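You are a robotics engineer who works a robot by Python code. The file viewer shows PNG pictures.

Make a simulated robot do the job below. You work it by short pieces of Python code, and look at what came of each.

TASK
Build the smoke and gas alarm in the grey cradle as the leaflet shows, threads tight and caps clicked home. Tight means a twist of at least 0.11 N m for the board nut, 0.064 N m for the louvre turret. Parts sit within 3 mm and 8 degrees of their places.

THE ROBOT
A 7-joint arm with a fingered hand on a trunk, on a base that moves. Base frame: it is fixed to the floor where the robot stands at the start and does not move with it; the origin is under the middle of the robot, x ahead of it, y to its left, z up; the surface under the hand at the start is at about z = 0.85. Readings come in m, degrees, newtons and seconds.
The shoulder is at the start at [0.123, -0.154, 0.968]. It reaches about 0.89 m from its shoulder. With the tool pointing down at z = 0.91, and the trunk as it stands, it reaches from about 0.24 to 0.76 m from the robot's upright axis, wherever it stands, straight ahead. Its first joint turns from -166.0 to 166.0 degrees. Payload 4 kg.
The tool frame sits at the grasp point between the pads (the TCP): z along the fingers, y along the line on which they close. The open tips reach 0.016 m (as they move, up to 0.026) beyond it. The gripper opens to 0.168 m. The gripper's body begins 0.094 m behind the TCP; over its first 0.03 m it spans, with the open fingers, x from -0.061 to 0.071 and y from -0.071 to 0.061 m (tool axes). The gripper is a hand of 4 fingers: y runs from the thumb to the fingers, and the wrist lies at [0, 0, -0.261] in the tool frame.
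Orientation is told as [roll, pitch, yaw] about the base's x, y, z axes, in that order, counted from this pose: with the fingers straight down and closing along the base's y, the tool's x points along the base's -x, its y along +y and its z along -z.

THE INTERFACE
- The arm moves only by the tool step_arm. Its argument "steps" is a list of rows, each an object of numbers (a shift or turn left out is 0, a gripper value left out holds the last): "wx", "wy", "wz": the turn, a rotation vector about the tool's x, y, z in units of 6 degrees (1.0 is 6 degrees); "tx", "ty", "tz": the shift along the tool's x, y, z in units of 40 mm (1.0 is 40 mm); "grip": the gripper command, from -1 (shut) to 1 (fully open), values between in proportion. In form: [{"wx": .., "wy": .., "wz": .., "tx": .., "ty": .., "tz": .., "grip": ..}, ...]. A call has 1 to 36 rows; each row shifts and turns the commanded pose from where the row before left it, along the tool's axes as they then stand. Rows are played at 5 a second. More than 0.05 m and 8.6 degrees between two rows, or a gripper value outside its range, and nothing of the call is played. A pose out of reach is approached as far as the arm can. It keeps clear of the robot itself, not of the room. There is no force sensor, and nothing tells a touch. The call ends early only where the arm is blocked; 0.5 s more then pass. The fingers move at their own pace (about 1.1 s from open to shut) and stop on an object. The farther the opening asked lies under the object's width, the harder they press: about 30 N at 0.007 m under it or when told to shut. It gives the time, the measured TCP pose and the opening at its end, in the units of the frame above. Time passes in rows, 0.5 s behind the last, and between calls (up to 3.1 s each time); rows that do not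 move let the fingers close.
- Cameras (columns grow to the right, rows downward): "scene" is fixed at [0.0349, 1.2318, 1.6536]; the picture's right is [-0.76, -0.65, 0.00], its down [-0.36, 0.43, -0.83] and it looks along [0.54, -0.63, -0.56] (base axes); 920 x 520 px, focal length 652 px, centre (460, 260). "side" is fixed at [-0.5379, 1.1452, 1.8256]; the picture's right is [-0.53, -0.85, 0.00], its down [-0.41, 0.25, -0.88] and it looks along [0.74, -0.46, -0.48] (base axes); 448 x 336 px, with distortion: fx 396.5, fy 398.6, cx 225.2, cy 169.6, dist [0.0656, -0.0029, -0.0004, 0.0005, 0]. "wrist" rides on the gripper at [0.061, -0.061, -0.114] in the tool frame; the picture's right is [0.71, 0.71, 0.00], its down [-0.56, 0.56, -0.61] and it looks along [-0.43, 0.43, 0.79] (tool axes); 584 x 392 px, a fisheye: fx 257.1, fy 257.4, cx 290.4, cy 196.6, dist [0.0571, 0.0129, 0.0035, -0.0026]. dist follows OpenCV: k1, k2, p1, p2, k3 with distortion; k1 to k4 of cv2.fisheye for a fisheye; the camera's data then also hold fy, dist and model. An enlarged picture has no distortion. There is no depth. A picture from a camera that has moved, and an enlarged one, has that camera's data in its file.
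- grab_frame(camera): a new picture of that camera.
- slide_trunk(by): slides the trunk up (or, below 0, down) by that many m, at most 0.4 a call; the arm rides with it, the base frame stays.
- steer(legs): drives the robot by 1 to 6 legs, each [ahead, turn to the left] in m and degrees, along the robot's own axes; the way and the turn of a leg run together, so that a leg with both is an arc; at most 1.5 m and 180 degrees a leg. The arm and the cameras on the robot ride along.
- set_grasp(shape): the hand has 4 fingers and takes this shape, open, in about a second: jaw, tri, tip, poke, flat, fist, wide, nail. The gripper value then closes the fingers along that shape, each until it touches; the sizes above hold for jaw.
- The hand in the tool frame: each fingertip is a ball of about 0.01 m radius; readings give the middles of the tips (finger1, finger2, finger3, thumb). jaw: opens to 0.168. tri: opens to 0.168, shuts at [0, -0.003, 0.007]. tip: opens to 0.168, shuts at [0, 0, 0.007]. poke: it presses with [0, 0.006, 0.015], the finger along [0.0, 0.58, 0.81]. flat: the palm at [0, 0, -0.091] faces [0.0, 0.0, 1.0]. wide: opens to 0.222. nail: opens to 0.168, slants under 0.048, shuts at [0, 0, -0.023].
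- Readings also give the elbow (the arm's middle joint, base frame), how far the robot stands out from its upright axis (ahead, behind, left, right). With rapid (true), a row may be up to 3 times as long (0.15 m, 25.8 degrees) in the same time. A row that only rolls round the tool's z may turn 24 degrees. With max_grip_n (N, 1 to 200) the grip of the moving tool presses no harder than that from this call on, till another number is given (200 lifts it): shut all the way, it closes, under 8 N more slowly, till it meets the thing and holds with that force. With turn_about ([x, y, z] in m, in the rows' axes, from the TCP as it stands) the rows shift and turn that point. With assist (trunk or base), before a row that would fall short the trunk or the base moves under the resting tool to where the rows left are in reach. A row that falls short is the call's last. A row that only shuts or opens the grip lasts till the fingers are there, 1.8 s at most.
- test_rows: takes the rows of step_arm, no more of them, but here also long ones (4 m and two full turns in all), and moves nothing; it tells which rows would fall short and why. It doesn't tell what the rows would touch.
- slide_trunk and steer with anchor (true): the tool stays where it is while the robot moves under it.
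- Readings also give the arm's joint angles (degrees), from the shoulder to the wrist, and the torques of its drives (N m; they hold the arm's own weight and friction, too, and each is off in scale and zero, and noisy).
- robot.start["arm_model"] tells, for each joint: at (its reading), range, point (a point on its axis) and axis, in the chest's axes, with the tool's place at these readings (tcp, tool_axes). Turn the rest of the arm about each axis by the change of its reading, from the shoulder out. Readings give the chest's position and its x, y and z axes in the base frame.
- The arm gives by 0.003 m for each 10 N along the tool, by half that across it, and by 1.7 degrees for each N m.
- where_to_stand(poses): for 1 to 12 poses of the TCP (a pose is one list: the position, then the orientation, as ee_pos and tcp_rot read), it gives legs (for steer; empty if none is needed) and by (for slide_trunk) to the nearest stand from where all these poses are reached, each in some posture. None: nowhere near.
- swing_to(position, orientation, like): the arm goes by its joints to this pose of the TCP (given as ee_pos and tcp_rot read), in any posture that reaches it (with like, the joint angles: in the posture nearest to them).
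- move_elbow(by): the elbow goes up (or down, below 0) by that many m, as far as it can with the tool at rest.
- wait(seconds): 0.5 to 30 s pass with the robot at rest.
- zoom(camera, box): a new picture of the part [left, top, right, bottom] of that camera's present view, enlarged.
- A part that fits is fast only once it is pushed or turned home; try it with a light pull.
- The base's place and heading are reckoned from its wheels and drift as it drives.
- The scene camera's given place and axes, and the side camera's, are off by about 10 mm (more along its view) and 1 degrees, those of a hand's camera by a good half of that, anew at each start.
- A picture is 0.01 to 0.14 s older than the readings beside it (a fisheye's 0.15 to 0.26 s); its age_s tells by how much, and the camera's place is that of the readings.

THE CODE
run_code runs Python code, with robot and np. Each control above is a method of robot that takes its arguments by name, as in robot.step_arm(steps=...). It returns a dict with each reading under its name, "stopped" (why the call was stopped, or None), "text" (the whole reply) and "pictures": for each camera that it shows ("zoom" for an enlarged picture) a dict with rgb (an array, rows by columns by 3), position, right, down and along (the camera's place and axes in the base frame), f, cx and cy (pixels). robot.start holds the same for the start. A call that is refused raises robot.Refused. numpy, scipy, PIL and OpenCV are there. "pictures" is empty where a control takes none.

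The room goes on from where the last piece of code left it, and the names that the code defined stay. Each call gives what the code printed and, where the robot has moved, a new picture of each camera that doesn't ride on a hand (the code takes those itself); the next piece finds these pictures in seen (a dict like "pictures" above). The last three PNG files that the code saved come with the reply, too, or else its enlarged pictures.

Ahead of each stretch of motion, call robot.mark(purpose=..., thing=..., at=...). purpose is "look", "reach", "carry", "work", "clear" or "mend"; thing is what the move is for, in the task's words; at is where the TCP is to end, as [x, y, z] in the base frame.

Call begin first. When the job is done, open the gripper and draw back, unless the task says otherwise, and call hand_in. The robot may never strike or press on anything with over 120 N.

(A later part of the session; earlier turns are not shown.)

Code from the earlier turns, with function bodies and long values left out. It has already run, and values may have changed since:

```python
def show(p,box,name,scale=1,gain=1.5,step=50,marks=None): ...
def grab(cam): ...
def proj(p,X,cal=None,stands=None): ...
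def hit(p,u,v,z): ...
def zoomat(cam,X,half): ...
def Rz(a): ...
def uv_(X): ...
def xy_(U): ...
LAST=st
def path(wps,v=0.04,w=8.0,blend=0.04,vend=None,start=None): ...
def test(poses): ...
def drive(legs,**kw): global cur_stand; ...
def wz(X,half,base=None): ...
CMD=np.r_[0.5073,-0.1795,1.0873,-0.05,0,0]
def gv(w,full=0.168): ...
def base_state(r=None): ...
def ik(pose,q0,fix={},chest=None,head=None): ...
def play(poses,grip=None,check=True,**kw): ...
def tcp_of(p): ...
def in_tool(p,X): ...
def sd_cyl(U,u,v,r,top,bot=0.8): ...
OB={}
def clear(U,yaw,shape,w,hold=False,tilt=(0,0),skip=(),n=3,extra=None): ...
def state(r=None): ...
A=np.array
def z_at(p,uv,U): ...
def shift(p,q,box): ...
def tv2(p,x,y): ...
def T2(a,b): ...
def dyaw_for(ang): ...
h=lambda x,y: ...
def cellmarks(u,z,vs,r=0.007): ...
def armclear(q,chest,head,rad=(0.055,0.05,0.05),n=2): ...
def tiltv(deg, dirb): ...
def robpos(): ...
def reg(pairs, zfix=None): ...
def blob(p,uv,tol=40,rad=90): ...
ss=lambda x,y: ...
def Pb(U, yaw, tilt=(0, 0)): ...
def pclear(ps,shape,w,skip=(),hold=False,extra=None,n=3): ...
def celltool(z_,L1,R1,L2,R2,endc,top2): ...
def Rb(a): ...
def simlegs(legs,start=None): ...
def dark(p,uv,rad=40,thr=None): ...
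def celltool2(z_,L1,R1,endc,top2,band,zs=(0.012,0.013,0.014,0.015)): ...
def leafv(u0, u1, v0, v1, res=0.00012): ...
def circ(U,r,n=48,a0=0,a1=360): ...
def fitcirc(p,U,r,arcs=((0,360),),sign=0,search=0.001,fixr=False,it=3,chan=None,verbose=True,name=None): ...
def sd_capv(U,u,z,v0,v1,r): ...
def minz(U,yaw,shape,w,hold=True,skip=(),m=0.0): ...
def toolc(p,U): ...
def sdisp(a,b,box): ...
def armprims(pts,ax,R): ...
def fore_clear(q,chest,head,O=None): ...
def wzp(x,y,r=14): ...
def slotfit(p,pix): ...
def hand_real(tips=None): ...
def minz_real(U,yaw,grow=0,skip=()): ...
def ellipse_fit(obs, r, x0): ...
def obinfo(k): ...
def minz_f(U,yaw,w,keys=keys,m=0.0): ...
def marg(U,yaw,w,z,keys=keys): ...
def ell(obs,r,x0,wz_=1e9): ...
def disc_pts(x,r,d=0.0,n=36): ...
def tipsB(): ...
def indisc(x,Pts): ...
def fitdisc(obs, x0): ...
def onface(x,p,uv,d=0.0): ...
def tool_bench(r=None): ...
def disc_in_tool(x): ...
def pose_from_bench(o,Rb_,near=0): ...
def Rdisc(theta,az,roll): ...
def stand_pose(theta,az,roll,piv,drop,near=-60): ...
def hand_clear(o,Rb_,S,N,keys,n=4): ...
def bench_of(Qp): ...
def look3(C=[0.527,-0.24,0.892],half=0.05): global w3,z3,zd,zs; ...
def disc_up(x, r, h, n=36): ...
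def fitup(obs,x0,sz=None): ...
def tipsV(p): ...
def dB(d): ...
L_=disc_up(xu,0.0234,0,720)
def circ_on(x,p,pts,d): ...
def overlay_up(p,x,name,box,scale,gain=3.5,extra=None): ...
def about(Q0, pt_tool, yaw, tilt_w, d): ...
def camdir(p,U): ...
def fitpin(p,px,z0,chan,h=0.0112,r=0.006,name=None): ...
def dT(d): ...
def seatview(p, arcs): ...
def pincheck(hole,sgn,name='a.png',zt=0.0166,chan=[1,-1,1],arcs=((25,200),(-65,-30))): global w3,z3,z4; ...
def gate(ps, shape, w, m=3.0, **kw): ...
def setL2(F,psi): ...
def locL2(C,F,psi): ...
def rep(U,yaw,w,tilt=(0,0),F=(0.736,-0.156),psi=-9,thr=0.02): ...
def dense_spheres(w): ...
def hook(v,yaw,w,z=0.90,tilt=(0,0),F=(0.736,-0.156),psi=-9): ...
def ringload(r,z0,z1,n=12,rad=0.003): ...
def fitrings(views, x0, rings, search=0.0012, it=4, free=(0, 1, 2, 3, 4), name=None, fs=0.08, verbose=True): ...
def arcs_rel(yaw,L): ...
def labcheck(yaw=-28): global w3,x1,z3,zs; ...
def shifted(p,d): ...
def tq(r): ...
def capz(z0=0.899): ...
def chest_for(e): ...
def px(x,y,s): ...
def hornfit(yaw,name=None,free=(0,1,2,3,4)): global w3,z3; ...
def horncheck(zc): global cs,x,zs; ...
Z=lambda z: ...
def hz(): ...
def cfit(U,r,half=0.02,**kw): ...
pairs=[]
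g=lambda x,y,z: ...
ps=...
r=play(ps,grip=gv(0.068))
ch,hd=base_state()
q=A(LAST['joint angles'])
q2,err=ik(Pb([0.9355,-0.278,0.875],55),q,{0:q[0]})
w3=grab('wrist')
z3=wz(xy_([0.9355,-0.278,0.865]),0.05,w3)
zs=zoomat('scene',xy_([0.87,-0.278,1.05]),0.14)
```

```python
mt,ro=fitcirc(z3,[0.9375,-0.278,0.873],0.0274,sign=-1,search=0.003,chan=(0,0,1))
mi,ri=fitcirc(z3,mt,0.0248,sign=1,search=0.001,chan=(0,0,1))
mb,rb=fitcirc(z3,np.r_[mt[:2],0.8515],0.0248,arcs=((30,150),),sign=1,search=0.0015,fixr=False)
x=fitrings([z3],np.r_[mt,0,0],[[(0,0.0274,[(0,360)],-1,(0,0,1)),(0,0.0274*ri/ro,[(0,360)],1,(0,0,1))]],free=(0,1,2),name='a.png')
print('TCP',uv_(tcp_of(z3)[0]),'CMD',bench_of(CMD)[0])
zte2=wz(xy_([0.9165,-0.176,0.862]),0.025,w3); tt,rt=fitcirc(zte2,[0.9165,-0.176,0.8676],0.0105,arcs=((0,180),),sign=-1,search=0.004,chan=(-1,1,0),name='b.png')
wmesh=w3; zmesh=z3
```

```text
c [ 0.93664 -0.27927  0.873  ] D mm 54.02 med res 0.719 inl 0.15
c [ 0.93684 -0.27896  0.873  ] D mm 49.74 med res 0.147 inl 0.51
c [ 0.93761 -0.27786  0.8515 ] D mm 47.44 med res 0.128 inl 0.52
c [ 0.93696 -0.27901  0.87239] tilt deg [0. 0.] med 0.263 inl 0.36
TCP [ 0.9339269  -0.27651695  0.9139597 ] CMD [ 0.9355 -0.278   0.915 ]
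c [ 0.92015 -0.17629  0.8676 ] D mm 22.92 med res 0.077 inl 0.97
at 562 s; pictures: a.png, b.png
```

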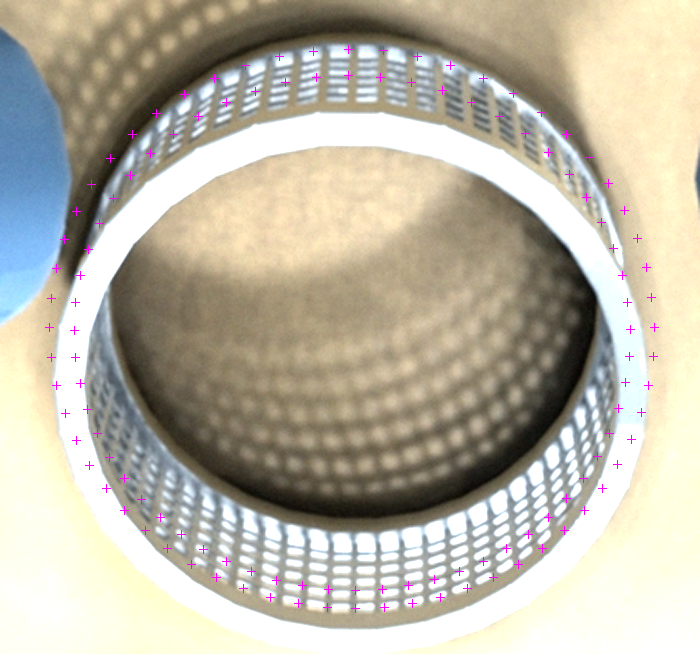

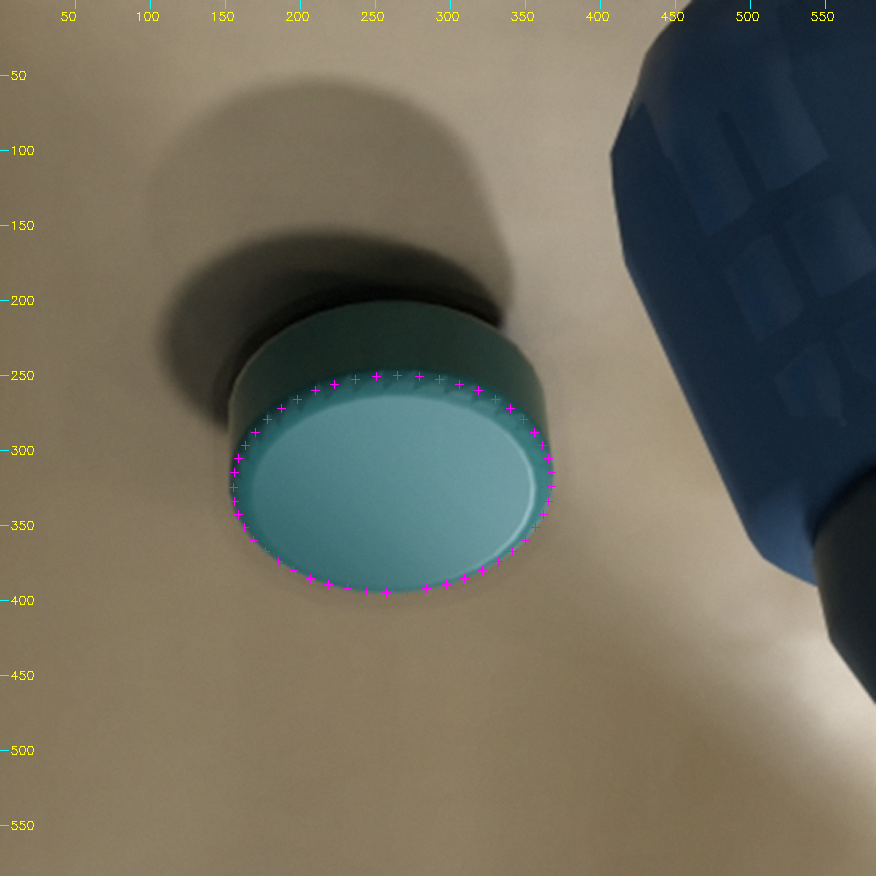

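```python
c0=uv_(hit(z3,*px(514,612,1.8),0.873))
mt,ro=fitcirc(z3,c0,0.0272,sign=-1,search=0.0015,chan=(0,0,1))
mi,ri=fitcirc(z3,mt,0.0248,sign=1,search=0.001,chan=(0,0,1))
mb,rb=fitcirc(z3,np.r_[mt[:2],0.8515],0.0245,arcs=((20,160),),sign=1,search=0.0015)
mb,rb=fitcirc(z3,np.r_[mt[:2],0.8515],0.0245,arcs=((20,160),),sign=1,search=0.0015,fixr=True)
x=fitrings([z3],np.r_[mt,0,0],[[(0,0.0274,[(0,360)],-1,(0,0,1)),(0,0.0274*ri/ro,[(0,360)],1,(0,0,1))]],free=(0,1,2),name='a.png')
```

```text
c [ 0.93704 -0.27408  0.873  ] D mm 54.39 med res 0.047 inl 0.92
c [ 0.93704 -0.27408  0.873  ] D mm 49.34 med res 0.044 inl 0.92
c [ 0.93706 -0.27423  0.8515 ] D mm 49.09 med res 0.036 inl 0.91
c [ 0.93707 -0.27417  0.8515 ] D mm 49.0 med res 0.035 inl 0.89
c [ 0.93707 -0.27349  0.87185] tilt deg [0. 0.] med 0.048 inl 0.93
at 562 s; pictures: a.png
```

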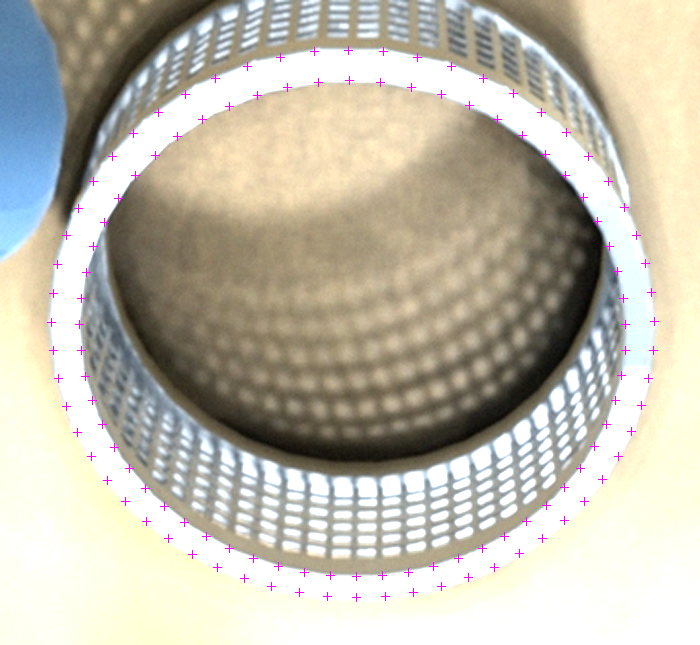

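```python
OB['mesh']=lambda U: sd_cyl(U,0.9386,-0.2753,0.0274,0.8731)
G=A([0.9386,-0.2753,0.8755])
ps=path([Pb([G[0],G[1],0.897],55),Pb(G,55)],v=0.012,w=5,blend=0.01)
gate(ps,'jaw',0.066,m=3,n=4)
r=play(ps,grip=gv(0.066)); ch,hd=base_state(); print(fore_clear(A(LAST['joint angles']),ch,hd))
def meshfit(yaw,name=None,free=(0,1,2,3,4),d=0.0024,bottom=True,search=0.0015):
    global w3,z3
    w3=grab('wrist'); T1=uv_(tcp_of(w3)[0]); z3=wz(xy_(T1)+[0,0,-0.01],0.05,w3)
    vis=arcs_rel(yaw,[(155,205),(75,108),(-108,-75),(-22,22)])
    rg=[(0,0.0273,vis,-1,(0,0,1)),(0,0.02475,vis,1,(0,0,1))]+([(-0.0216,0.0247,arcs_rel(yaw,[(120,240)]),0)] if bottom else [])
    x=fitrings([z3],np.r_[T1+[0,0,-d],0,0],[rg],search=search,free=free,name=name)
    print('in tool',(in_tool(z3,xy_(x[:3]))*1000).round(2),'TCP',T1.round(4)); return x
x=meshfit(55,'a.png',free=(0,1,2))
```

```text
clearance [(5.4, 'mesh', 'f29', 18), (25.4, 'back', 'th3', 15), (34.5, 'teal', 'f27', 23), (34.9, 'L2f', 'f27', 23)]
t 563.9 stopped None ee [0.9613, -0.1512, 0.8744] [0.1, 0.0, 51.6] w 0.0662 
 q [17.8, -22.8, 57.4, 55.4, -0.1, 67.2, -130.5] tau [0.48, 0.01, -18.02, -5.85, 0.05, -0.13, -0.01] chest [0.2289, -0.2233, 1.1021]
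 meas-cmd mm [-0.5  1.8 -1.1] deg [-0.17  0.06  0.08]
[187, 25]
c [ 0.93618 -0.27369  0.87182] tilt deg [0. 0.] med 0.081 inl 0.81
in tool [ 0.5  -0.79  3.1 ] TCP [ 0.936  -0.2728  0.8749]
at 564 s; pictures: scene, side, a.png
```

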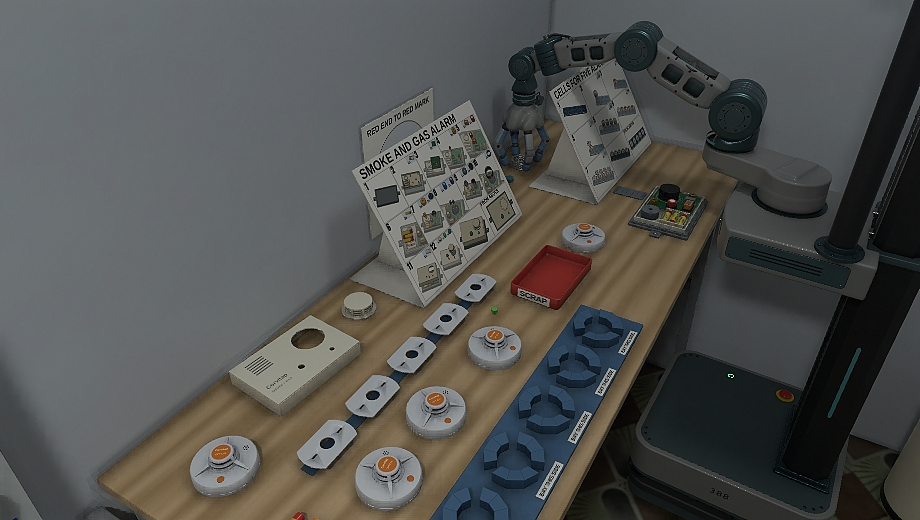

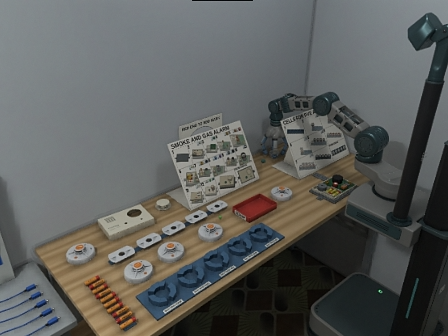

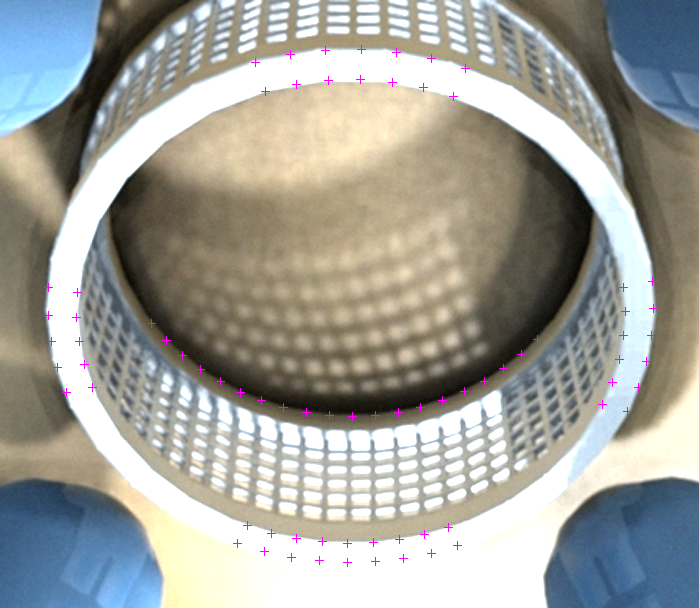

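```python
Qg=CMD+dB([0,0,-0.001])
r=play([Qg]*4,grip=[gv(0.066),-1,-1,-1],max_grip_n=8); state()
robot.mark(purpose='carry',thing='mesh ring',at=xy_([0.5243,-0.2668,0.897]).tolist())
r=play([CMD+dB([0,0,0.004]),CMD+dB([0,0,0.012]),CMD+dB([0,0,0.024])]); state()
x=meshfit(55,'a.png'); zmh=z3
```

```text
t 565.1 stopped None ee [0.9602, -0.1521, 0.8746] [0.1, -0.1, 51.6] w 0.0508 
 q [17.8, -22.9, 57.4, 55.5, -0.1, 67.0, -130.5] tau [0.54, -0.08, -17.72, -5.91, 0.0, -0.09, -0.03] chest [0.2288, -0.2234, 1.1021]
 meas-cmd mm [-1.6  0.9  0.1] deg [-0.17  0.14  0.02]
tips [[33.2, -0.6, 5.8], [-0.1, 33.9, 5.6], [-34.2, -0.4, 5.8], [-0.1, -34.4, 6.4]]
t 566.1 stopped None ee [0.9601, -0.1505, 0.8977] [0.0, -0.1, 51.7] w 0.0508 
 q [17.5, -22.5, 55.1, 54.9, -0.1, 69.9, -130.6] tau [-0.07, 0.42, -17.26, -6.38, 0.1, 0.02, -0.02] chest [0.2288, -0.2233, 1.1021]
 meas-cmd mm [-1.7  2.5 -0.8] deg [-0.07  0.08 -0.06]
tips [[33.2, -0.6, 5.8], [-0.1, 33.9, 5.6], [-34.2, -0.4, 5.8], [-0.1, -34.4, 6.4]]
c [ 0.93613 -0.27242  0.89676] tilt deg [-0.3  0.3] med 0.054 inl 0.88
in tool [0.36 0.29 0.58] TCP [ 0.9366 -0.2724  0.8973]
at 566 s; pictures: scene, side, a.png
```

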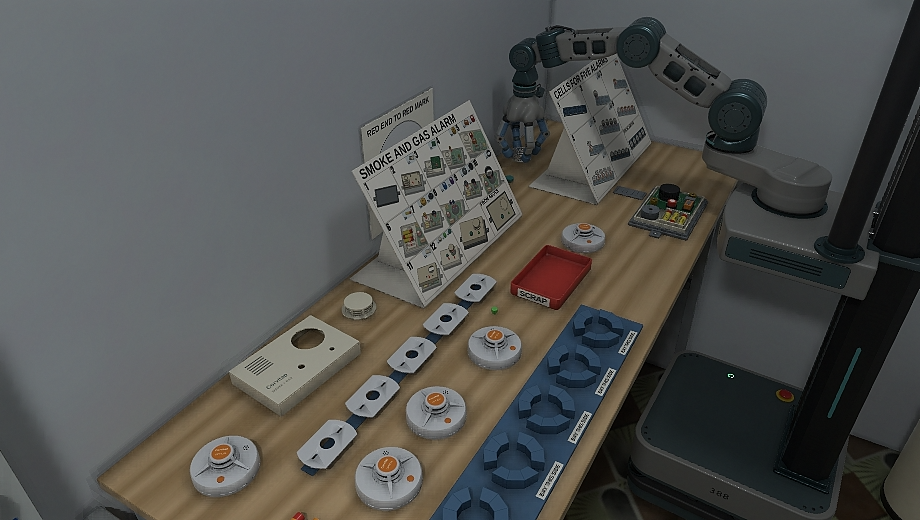

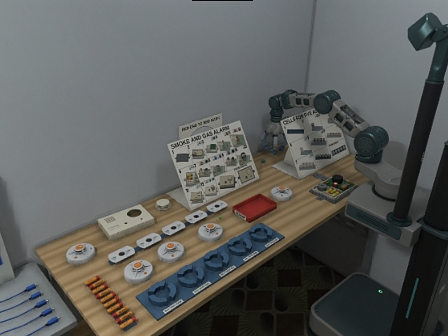

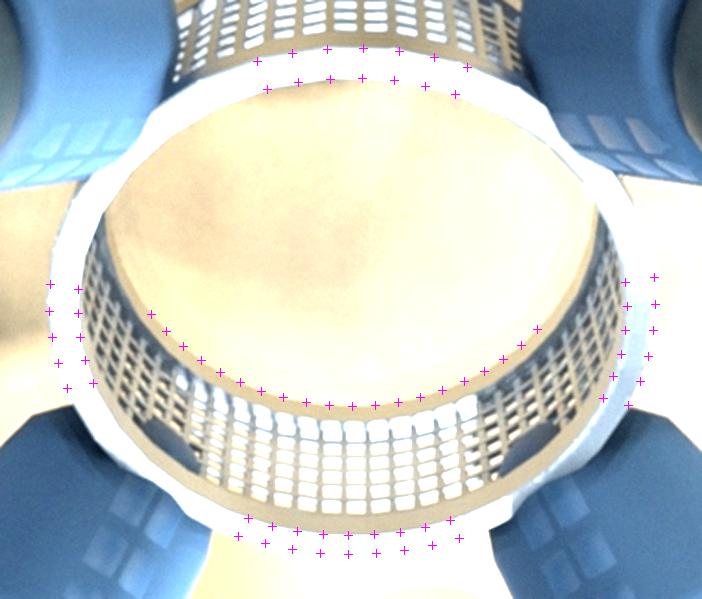

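```python
OB.pop('mesh',None); ld=ringload(0.0275,0.001,0.0235)
ps=path([Pb([0.936,-0.276,0.98],55),Pb([0.928,-0.276,1.075],55),Pb([0.875,-0.274,1.178],55),Pb([0.745,-0.27,1.185],38),Pb([0.60,-0.267,1.08],5),Pb([0.5243,-0.2668,0.97],-25),Pb([0.5243,-0.2668,0.930],-27)],v=0.034,w=7,blend=0.06)
print(len(ps)); gate(ps,'jaw',0.049,m=6,extra=ld,n=5)
r=play(ps); state()
x=meshfit(-27,'a.png',d=0.0012,bottom=False,free=(0,1,2))
show(z3,[0,0,2000,2000],'b.png',scale=1.9,gain=2)
zs=zoomat('scene',xy_([0.5243,-0.2668,0.9]),0.04); show(zs,[330,110,610,370],'c.png',scale=4,gain=2.6)
```

```text
25
clearance [(8.7, 'labS', 'load', 99), (17.9, 'blueT', 'load', 99), (18.0, 'purpleT', 'load', 99), (18.8, 'blueS', 'load', 99), (26.5, 'back', 'palm', 0)]
t 572.2 stopped None ee [0.5472, -0.1912, 0.9292] [-0.2, -0.2, -30.2] w 0.0508 
 q [51.5, -91.6, -13.0, 147.8, 0.2, 45.5, -13.7] tau [0.73, -0.28, -3.78, -4.6, -0.14, -0.07, -0.05] chest [0.2288, -0.2234, 1.1031]
 meas-cmd mm [-2.   0.7 -0.8] deg [ 0.03 -0.27 -0.07]
tips [[33.2, -0.6, 5.8], [-0.1, 33.9, 5.6], [-34.2, -0.4, 5.8], [-0.1, -34.4, 6.4]]
c [ 0.52212 -0.26529  0.92915] tilt deg [0. 0.] med 0.108 inl 0.68
in tool [-0.18  0.33  0.57] TCP [ 0.5218 -0.2654  0.9297]
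at 572 s; pictures: scene, side, a.png, b.png, c.png
```

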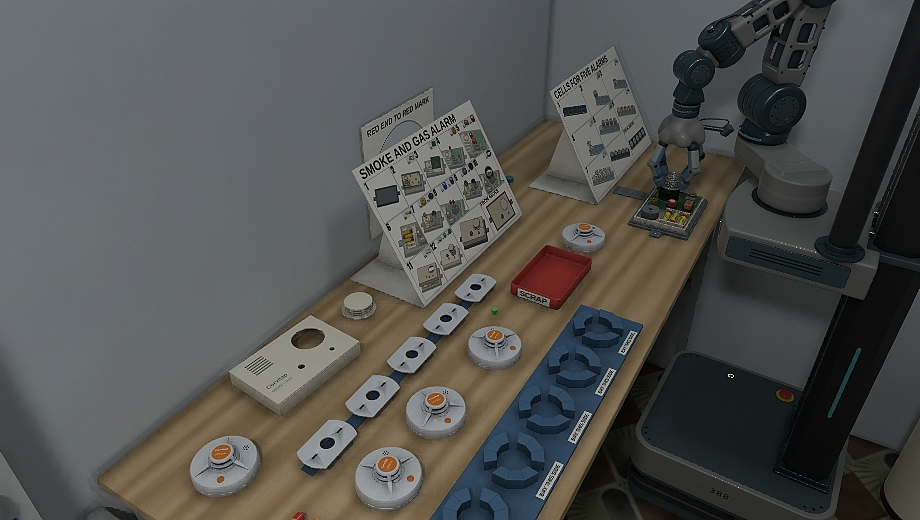

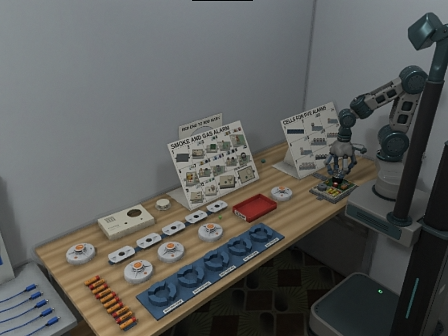

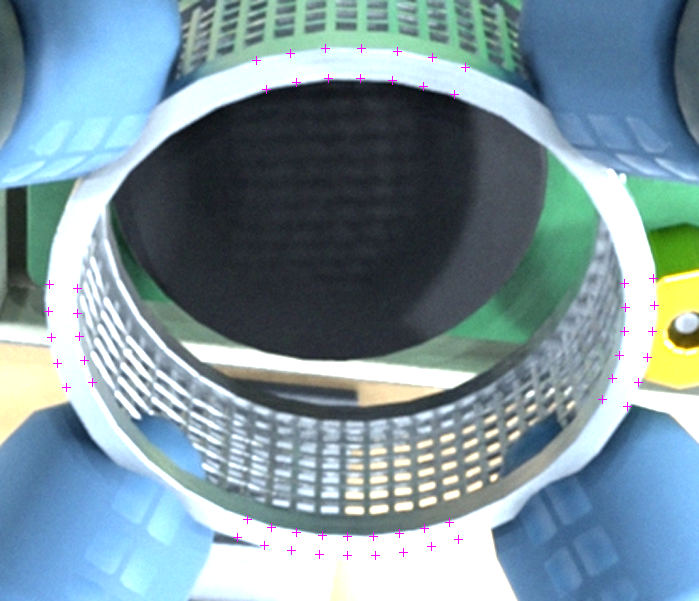

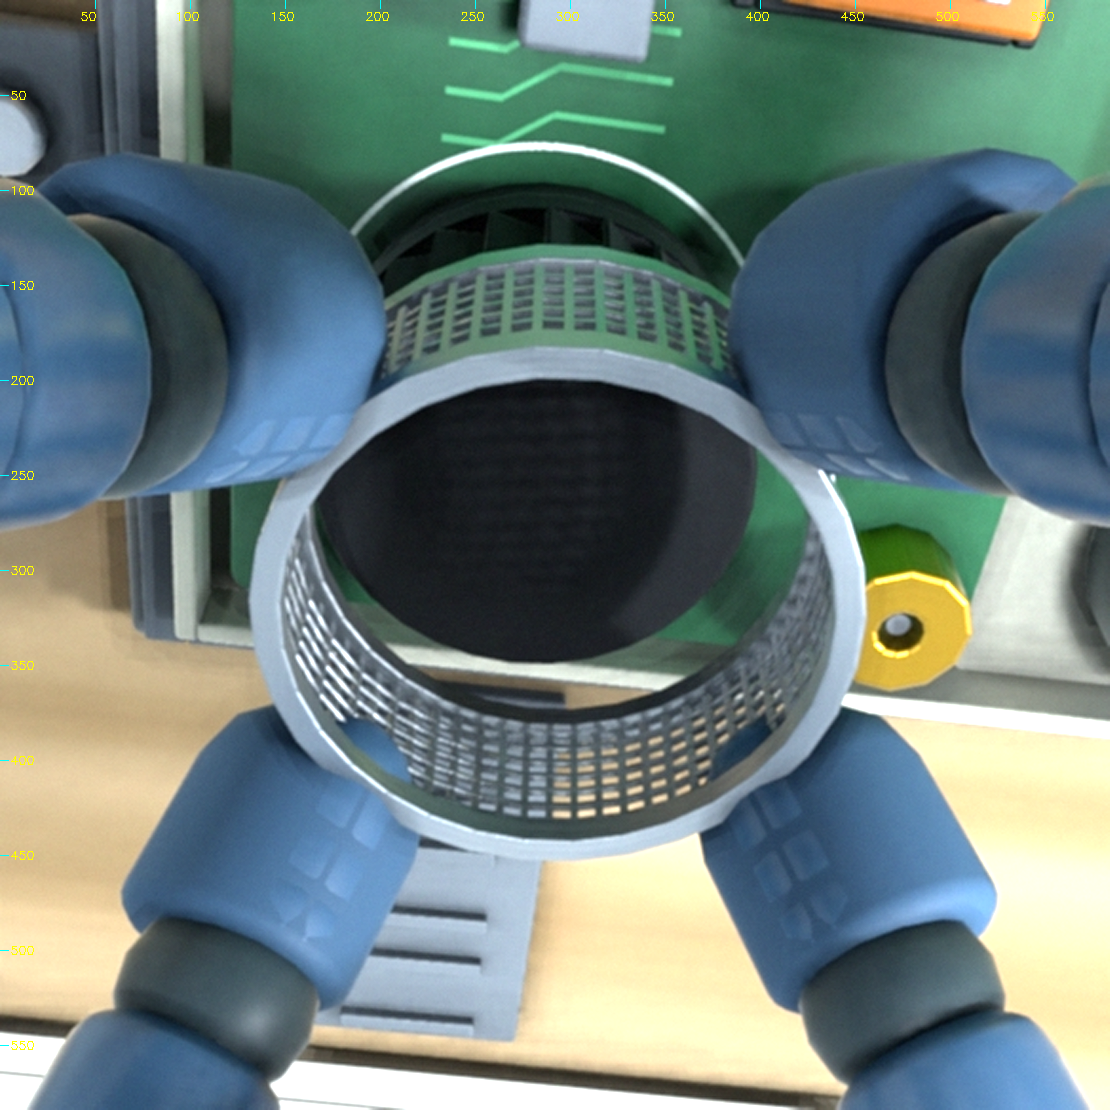

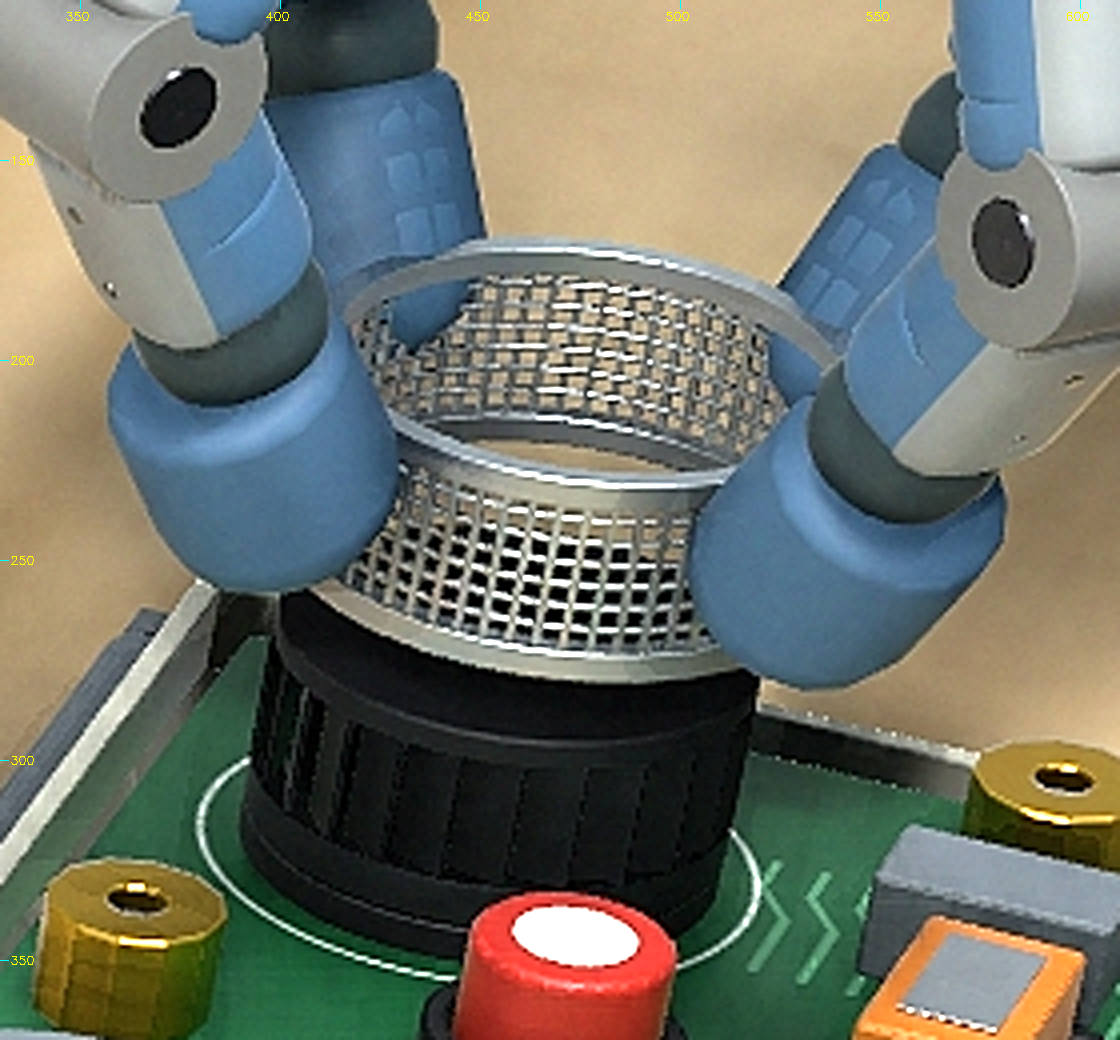

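```python
def meshcheck(name='a.png',seat_arcs=((130,230),)):
    global L_,M_,w3,z3,zs
    w3=grab('wrist'); T1=uv_(tcp_of(w3)[0]); z3=wz(xy_(T1)+[0,0,-0.012],0.05,w3); yaw=-27
    c0=uv_(hit(z3,*proj(z3,xy_([0.5225,-0.267,0.8978])),0.8978))
    L_=fitrings([z3],np.r_[0.5225,-0.267,0.8978,0,0],[[(0,0.02380,arcs_rel(yaw,[(105,255)]),1),(-0.0255,0.02787,arcs_rel(yaw,[(-40,40)]),-1)]],search=0.002,free=(0,1,2),name=name)
    vis=arcs_rel(yaw,[(155,205),(75,108),(-108,-75),(-22,22)])
    M_=fitrings([z3],np.r_[T1+[0,0,-0.001],0,0],[[(0,0.0273,arcs_rel(yaw,[(-22,22),(-108,-75)]),-1,(0,0,1)),(0,0.02475,vis,1,(0,0,1)),(-0.0216,0.0247,arcs_rel(yaw,[(140,220)]),1),(-0.0216,0.0273,arcs_rel(yaw,[(-25,25)]),-1)]],search=0.0012,name='b.png')
    B=M_[:3]-0.0216*A([M_[3],M_[4],1]); print('in tool',(in_tool(z3,xy_(M_[:3]))*1000).round(2),'ring bottom - cap top',((B-L_[:3])*1000).round(2))
meshcheck()
```

```text
c [ 0.52456 -0.2675   0.89656] tilt deg [0. 0.] med 0.03 inl 0.87
c [ 0.52184 -0.26529  0.92942] tilt deg [1.2 0.4] med 0.097 inl 0.69
in tool [0.04 0.15 0.3 ] ring bottom - cap top [-3.18  2.07 11.26]
at 572 s; pictures: a.png, b.png
```

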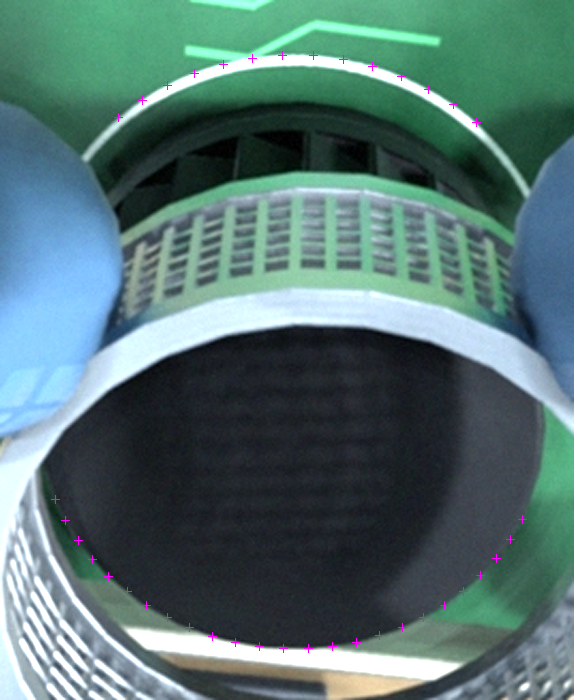

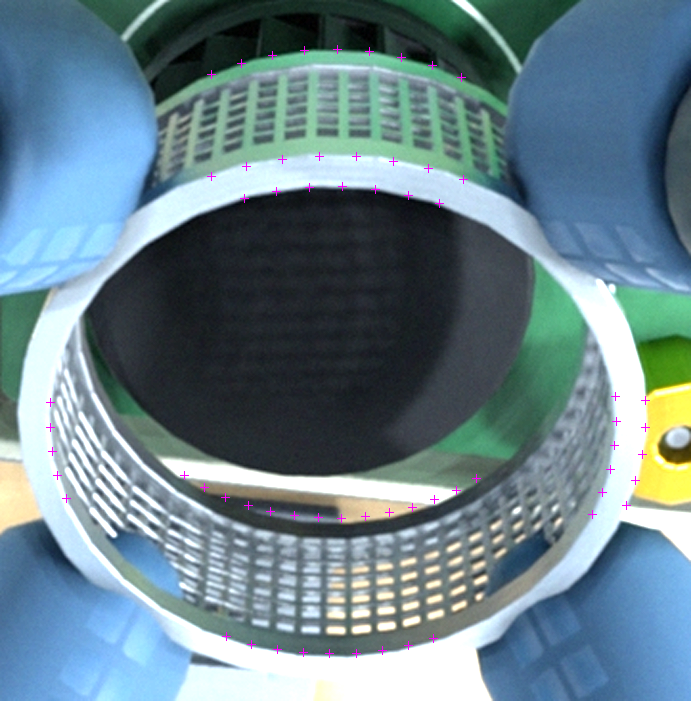

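```python
def meshscene(dv,zt):
    global zs
    zs=zoomat('scene',xy_([0.5243,-0.2668,0.9]),0.04); b=A([0.52457,-0.26513,0.8978])
    c=fitrings([zs],[b[0]-0.002,b[1]+dv,zt,0,0],[[(0,0.0273,[(250,305)],1,(1,0,-1)),(-0.0216,0.0273,[(62,135)],0)]],search=0.003,free=(0,2),name='c.png',it=5)
    print('scene: ring bottom - cap top',((c[:3]-b-[0,0,0.0216])*1000).round(2))
meshscene(0.0021,0.930)
```

```text
c [ 0.52254 -0.26303  0.93017] tilt deg [0. 0.] med 0.196 inl 0.46
scene: ring bottom - cap top [-2.03  2.1  10.77]
at 572 s; pictures: c.png
```

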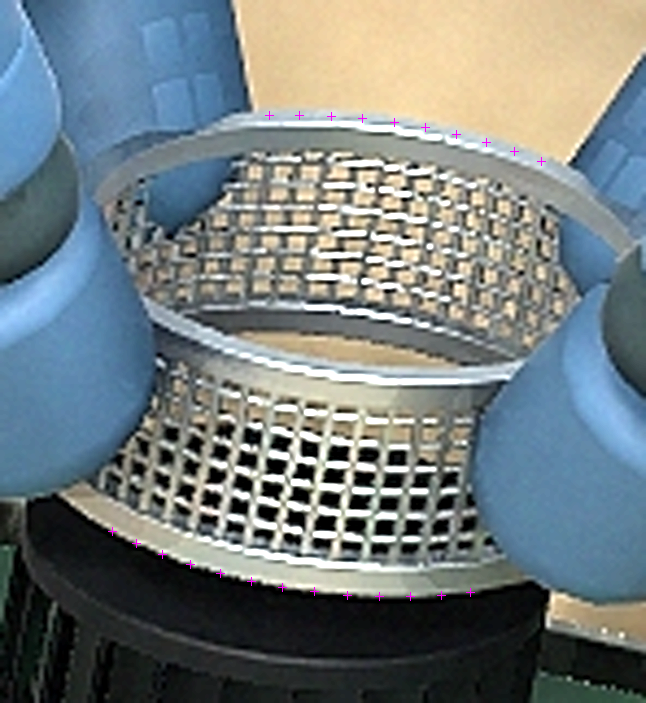

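```python
Q0=CMD.copy()
r=play([Q0+dB([0.0016,-0.0013,-0.002]),Q0+dB([0.0026,-0.0021,-0.006]),Q0+dB([0.0026,-0.0021,-0.0093]),Q0+dB([0.0026,-0.0021,-0.0093])]); tA=A(r['joint torques'])
meshcheck(); show(z3,[100,50,490,480],'a.png',scale=2.6,gain=2.6); meshscene(0.0,0.921)
```

```text
t 573.0 stopped None ee [0.5512, -0.1924, 0.9213] [-0.1, -0.2, -30.2] w 0.0508 
 q [52.5, -91.5, -10.5, 147.8, 0.2, 42.9, -14.9] tau [0.91, -0.34, -4.49, -4.51, 0.08, -0.04, 0.04] chest [0.2287, -0.2234, 1.1031]
 meas-cmd mm [-0.8  1.3  0.6] deg [ 0.03 -0.19 -0.12]
c [ 0.52389 -0.26666  0.89352] tilt deg [0. 0.] med 0.032 inl 0.98
c [ 0.52452 -0.26651  0.91949] tilt deg [0.6 1.4] med 0.101 inl 0.64
in tool [0.19 0.16 0.02] ring bottom - cap top [ 0.4  -0.39  4.37]
c [ 0.52581 -0.26513  0.92116] tilt deg [0. 0.] med 0.17 inl 0.45
scene: ring bottom - cap top [1.24 0.   1.76]
at 573 s; pictures: scene, side, b.png, a.png, c.png
```

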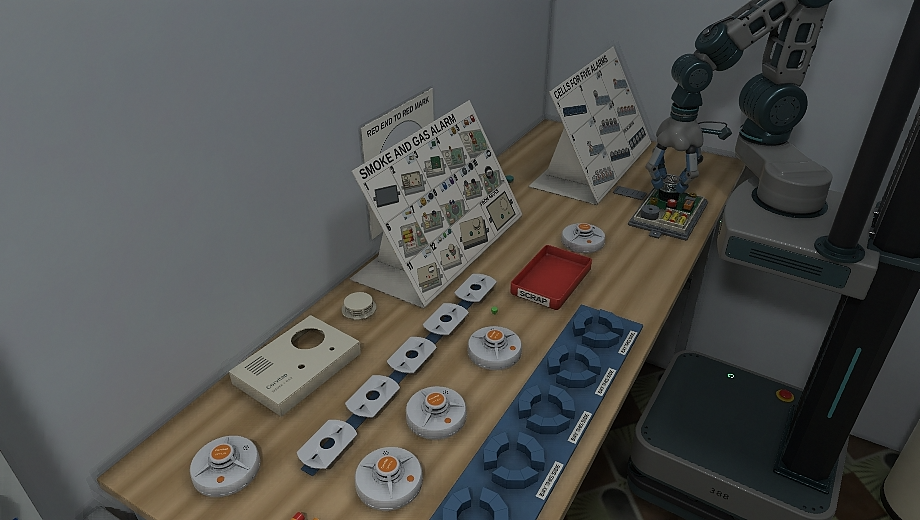

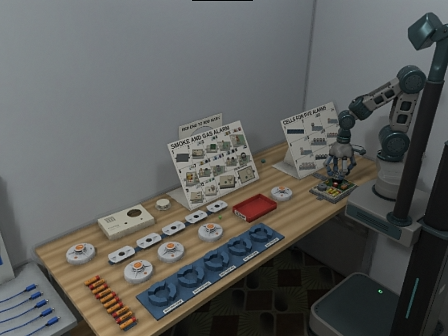

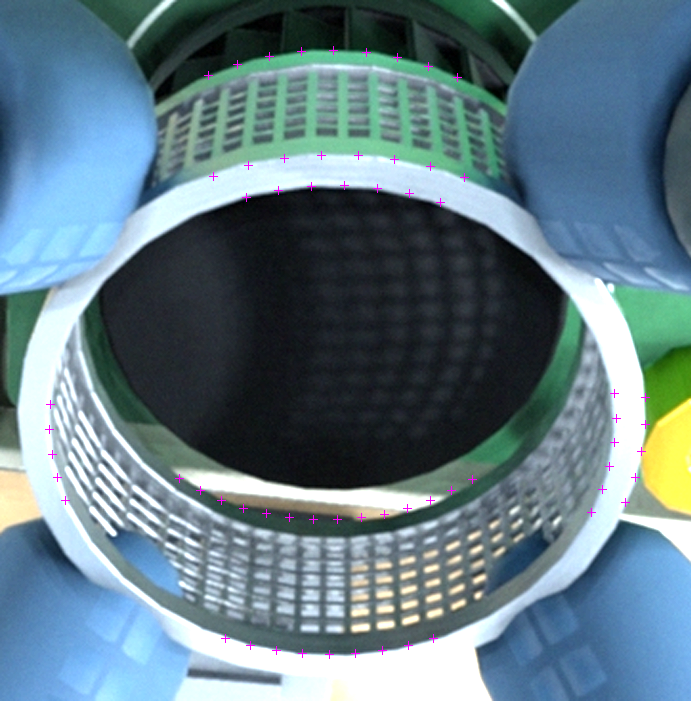

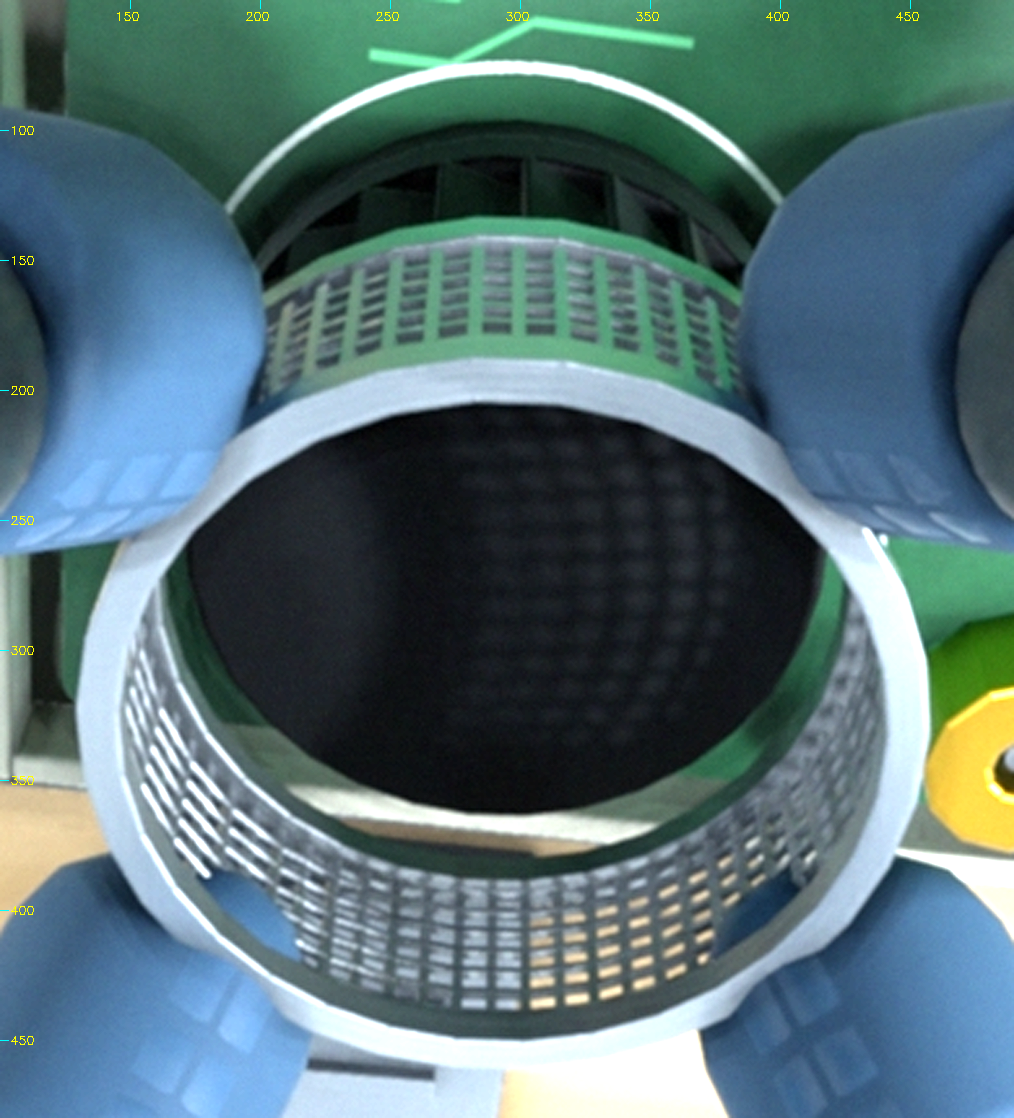

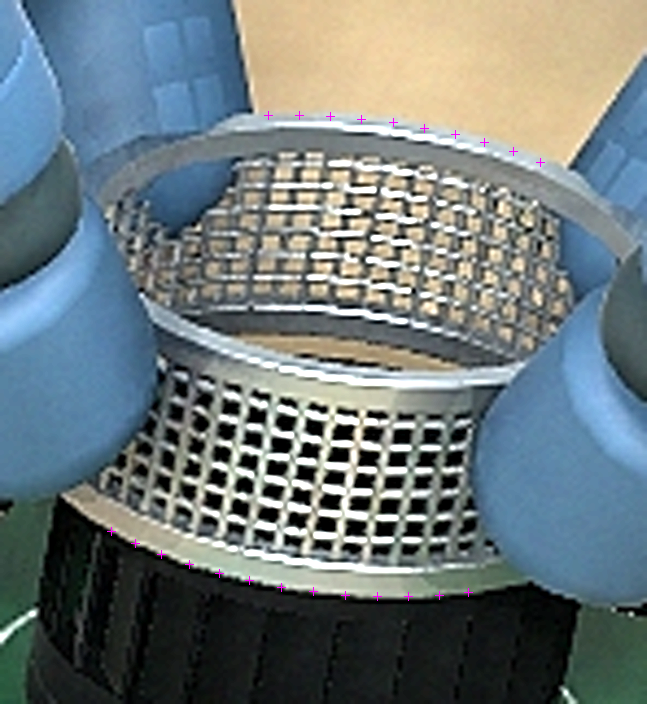

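```python
Q1=CMD+dB([-0.0007,0.0001,0])
r=play([Q1+dB([0,0,-0.001]),Q1+dB([0,0,-0.003]),Q1+dB([0,0,-0.005]),Q1+dB([0,0,-0.007]),Q1+dB([0,0,-0.007])]); print(A(r['joint torques'])-tA); state()
meshcheck(); show(z3,[100,50,490,480],'a.png',scale=2.6,gain=2.6); meshscene(0.0,0.914)
```

```text
t 574.3 stopped None ee [0.5489, -0.1923, 0.9148] [-0.2, -0.2, -30.2] w 0.0508 
 q [64.4, -102.6, -2.3, 140.8, 0.2, 41.7, -15.8] tau [0.19, 0.24, -6.22, -4.26, -0.12, -0.09, -0.04] chest [0.2284, -0.2237, 1.1025]
 meas-cmd mm [-2.4  1.4  1.1] deg [ 0.03 -0.27 -0.07]
[-0.72  0.58 -1.73  0.25 -0.2  -0.05 -0.08]
tips [[33.2, -0.6, 5.8], [-0.1, 33.9, 5.6], [-34.2, -0.4, 5.8], [-0.1, -34.4, 6.4]]
c [ 0.52339 -0.26612  0.89835] tilt deg [0. 0.] med 0.029 inl 0.99
c [ 0.52423 -0.26554  0.91497] tilt deg [ 1.1 -0.9] med 0.095 inl 0.69
in tool [-0.08  0.1   0.17] ring bottom - cap top [ 0.43  0.91 -4.98]
c [ 0.52483 -0.26513  0.91484] tilt deg [0. 0.] med 0.215 inl 0.42
scene: ring bottom - cap top [ 0.26  0.   -4.56]
at 574 s; pictures: scene, side, b.png, a.png, c.png
```

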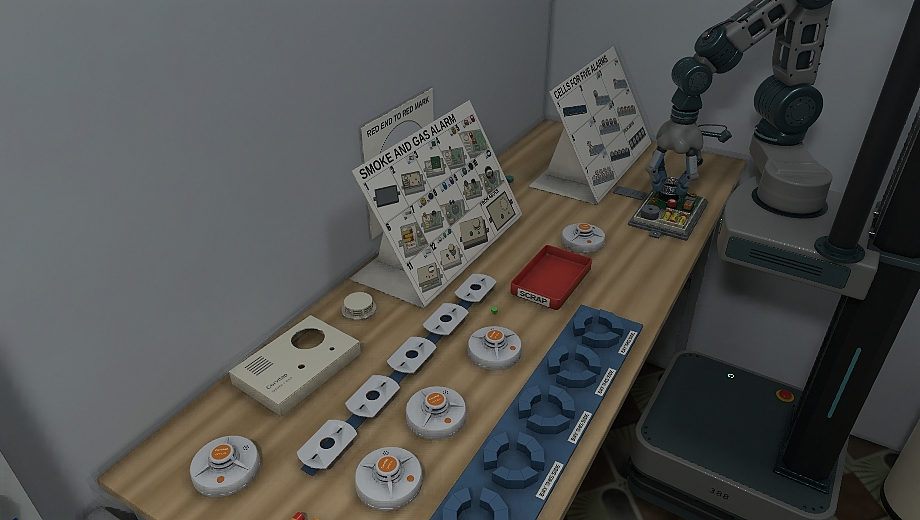

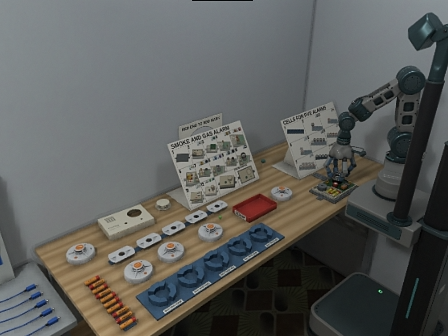

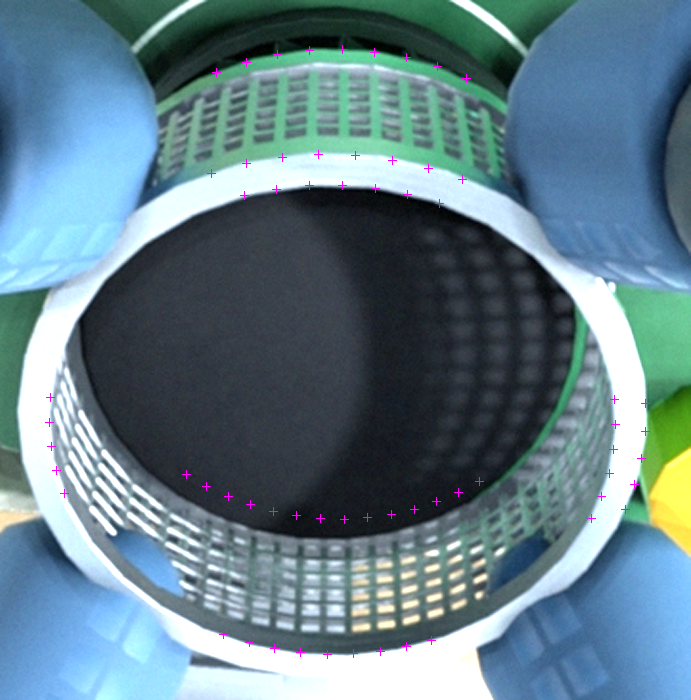

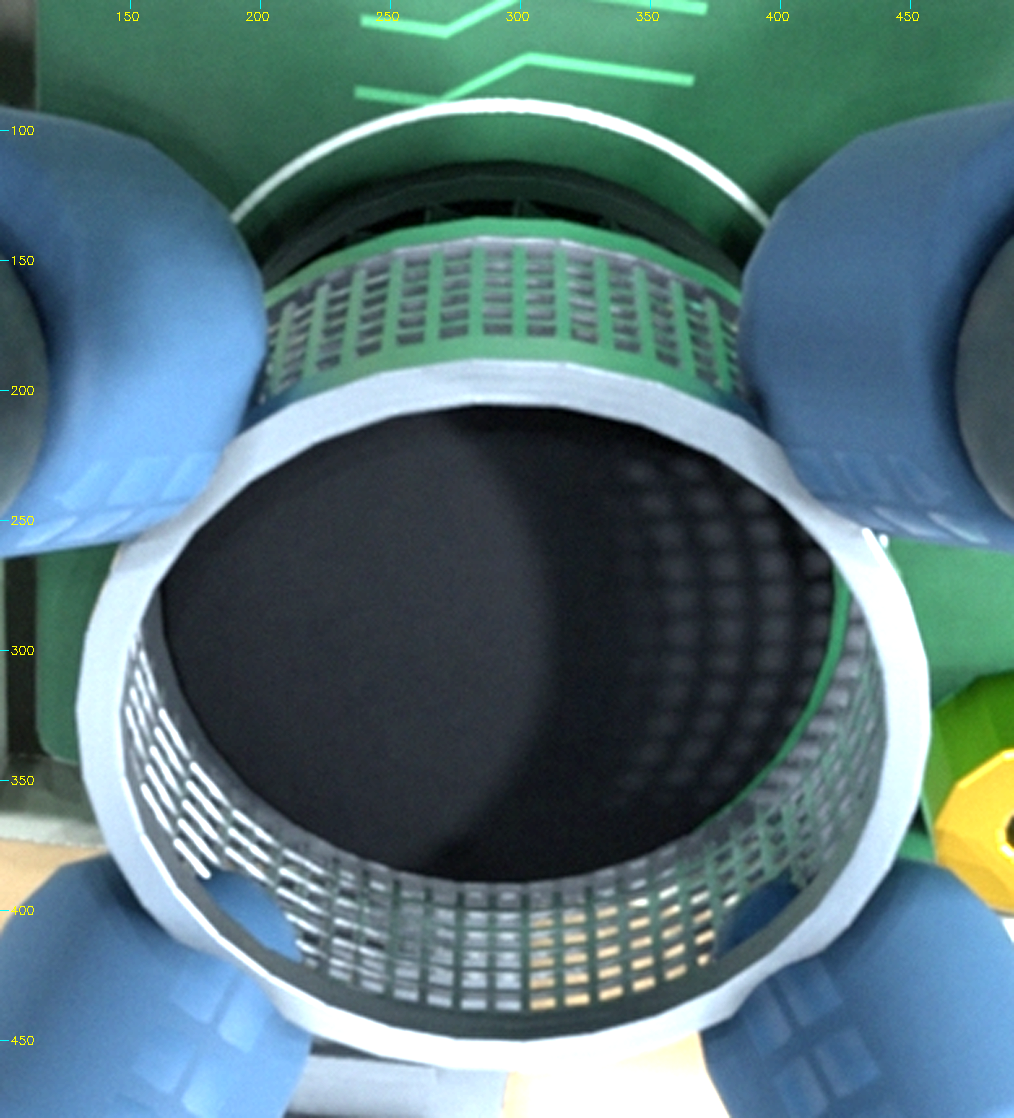

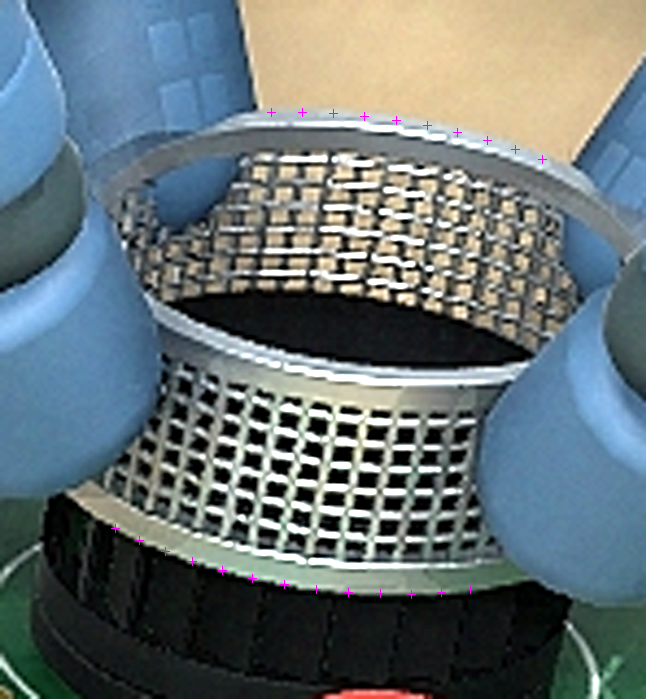

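```python
Q2=CMD+dB([0,-0.0005,0]); tA=A(r['joint torques'])
print(clear([0.5243,-0.2668,0.8985],-27,'jaw',0.049,skip=('flange','boss','labS'),n=2),clear([0.5243,-0.2668,0.8995],-27,'jaw',0.058,skip=('flange','boss','labS'),n=2))
r=play([Q2+dB([0,0,z]) for z in (-0.003,-0.007,-0.011,-0.0145,-0.0163,-0.0163)]); print(A(r['joint torques'])-tA); state()
meshscene(0,0.8985)
w3=grab('wrist'); z3=wz(tcp_of(w3)[0]+[0,0,-0.01],0.055,w3); show(z3,[50,30,540,520],'a.png',scale=2.2,gain=2.2)
```

```text
[(2.5, 'nut1', 'f28'), (3.3, 'redS', 'f18')] [(2.0, 'nut1', 'f28'), (3.6, 'redS', 'f18')]
t 575.7 stopped None ee [0.55, -0.1927, 0.8972] [-0.2, -0.2, -30.1] w 0.0508 
 q [70.3, -107.3, 3.9, 138.2, 0.2, 38.1, -16.9] tau [0.11, 0.44, -7.0, -4.37, -0.06, -0.04, -0.02] chest [0.2289, -0.2234, 1.1027]
 meas-cmd mm [-1.4  1.5 -0.2] deg [ 0.13 -0.27 -0.07]
[-0.08  0.2  -0.78 -0.11  0.06  0.05  0.02]
tips [[33.2, -0.6, 5.8], [-0.1, 33.9, 5.6], [-34.2, -0.4, 5.8], [-0.1, -34.4, 6.4]]
c [ 0.52465 -0.26513  0.89817] tilt deg [0. 0.] med 0.166 inl 0.46
scene: ring bottom - cap top [  0.08   0.   -21.23]
at 576 s; pictures: scene, side, c.png, a.png
```

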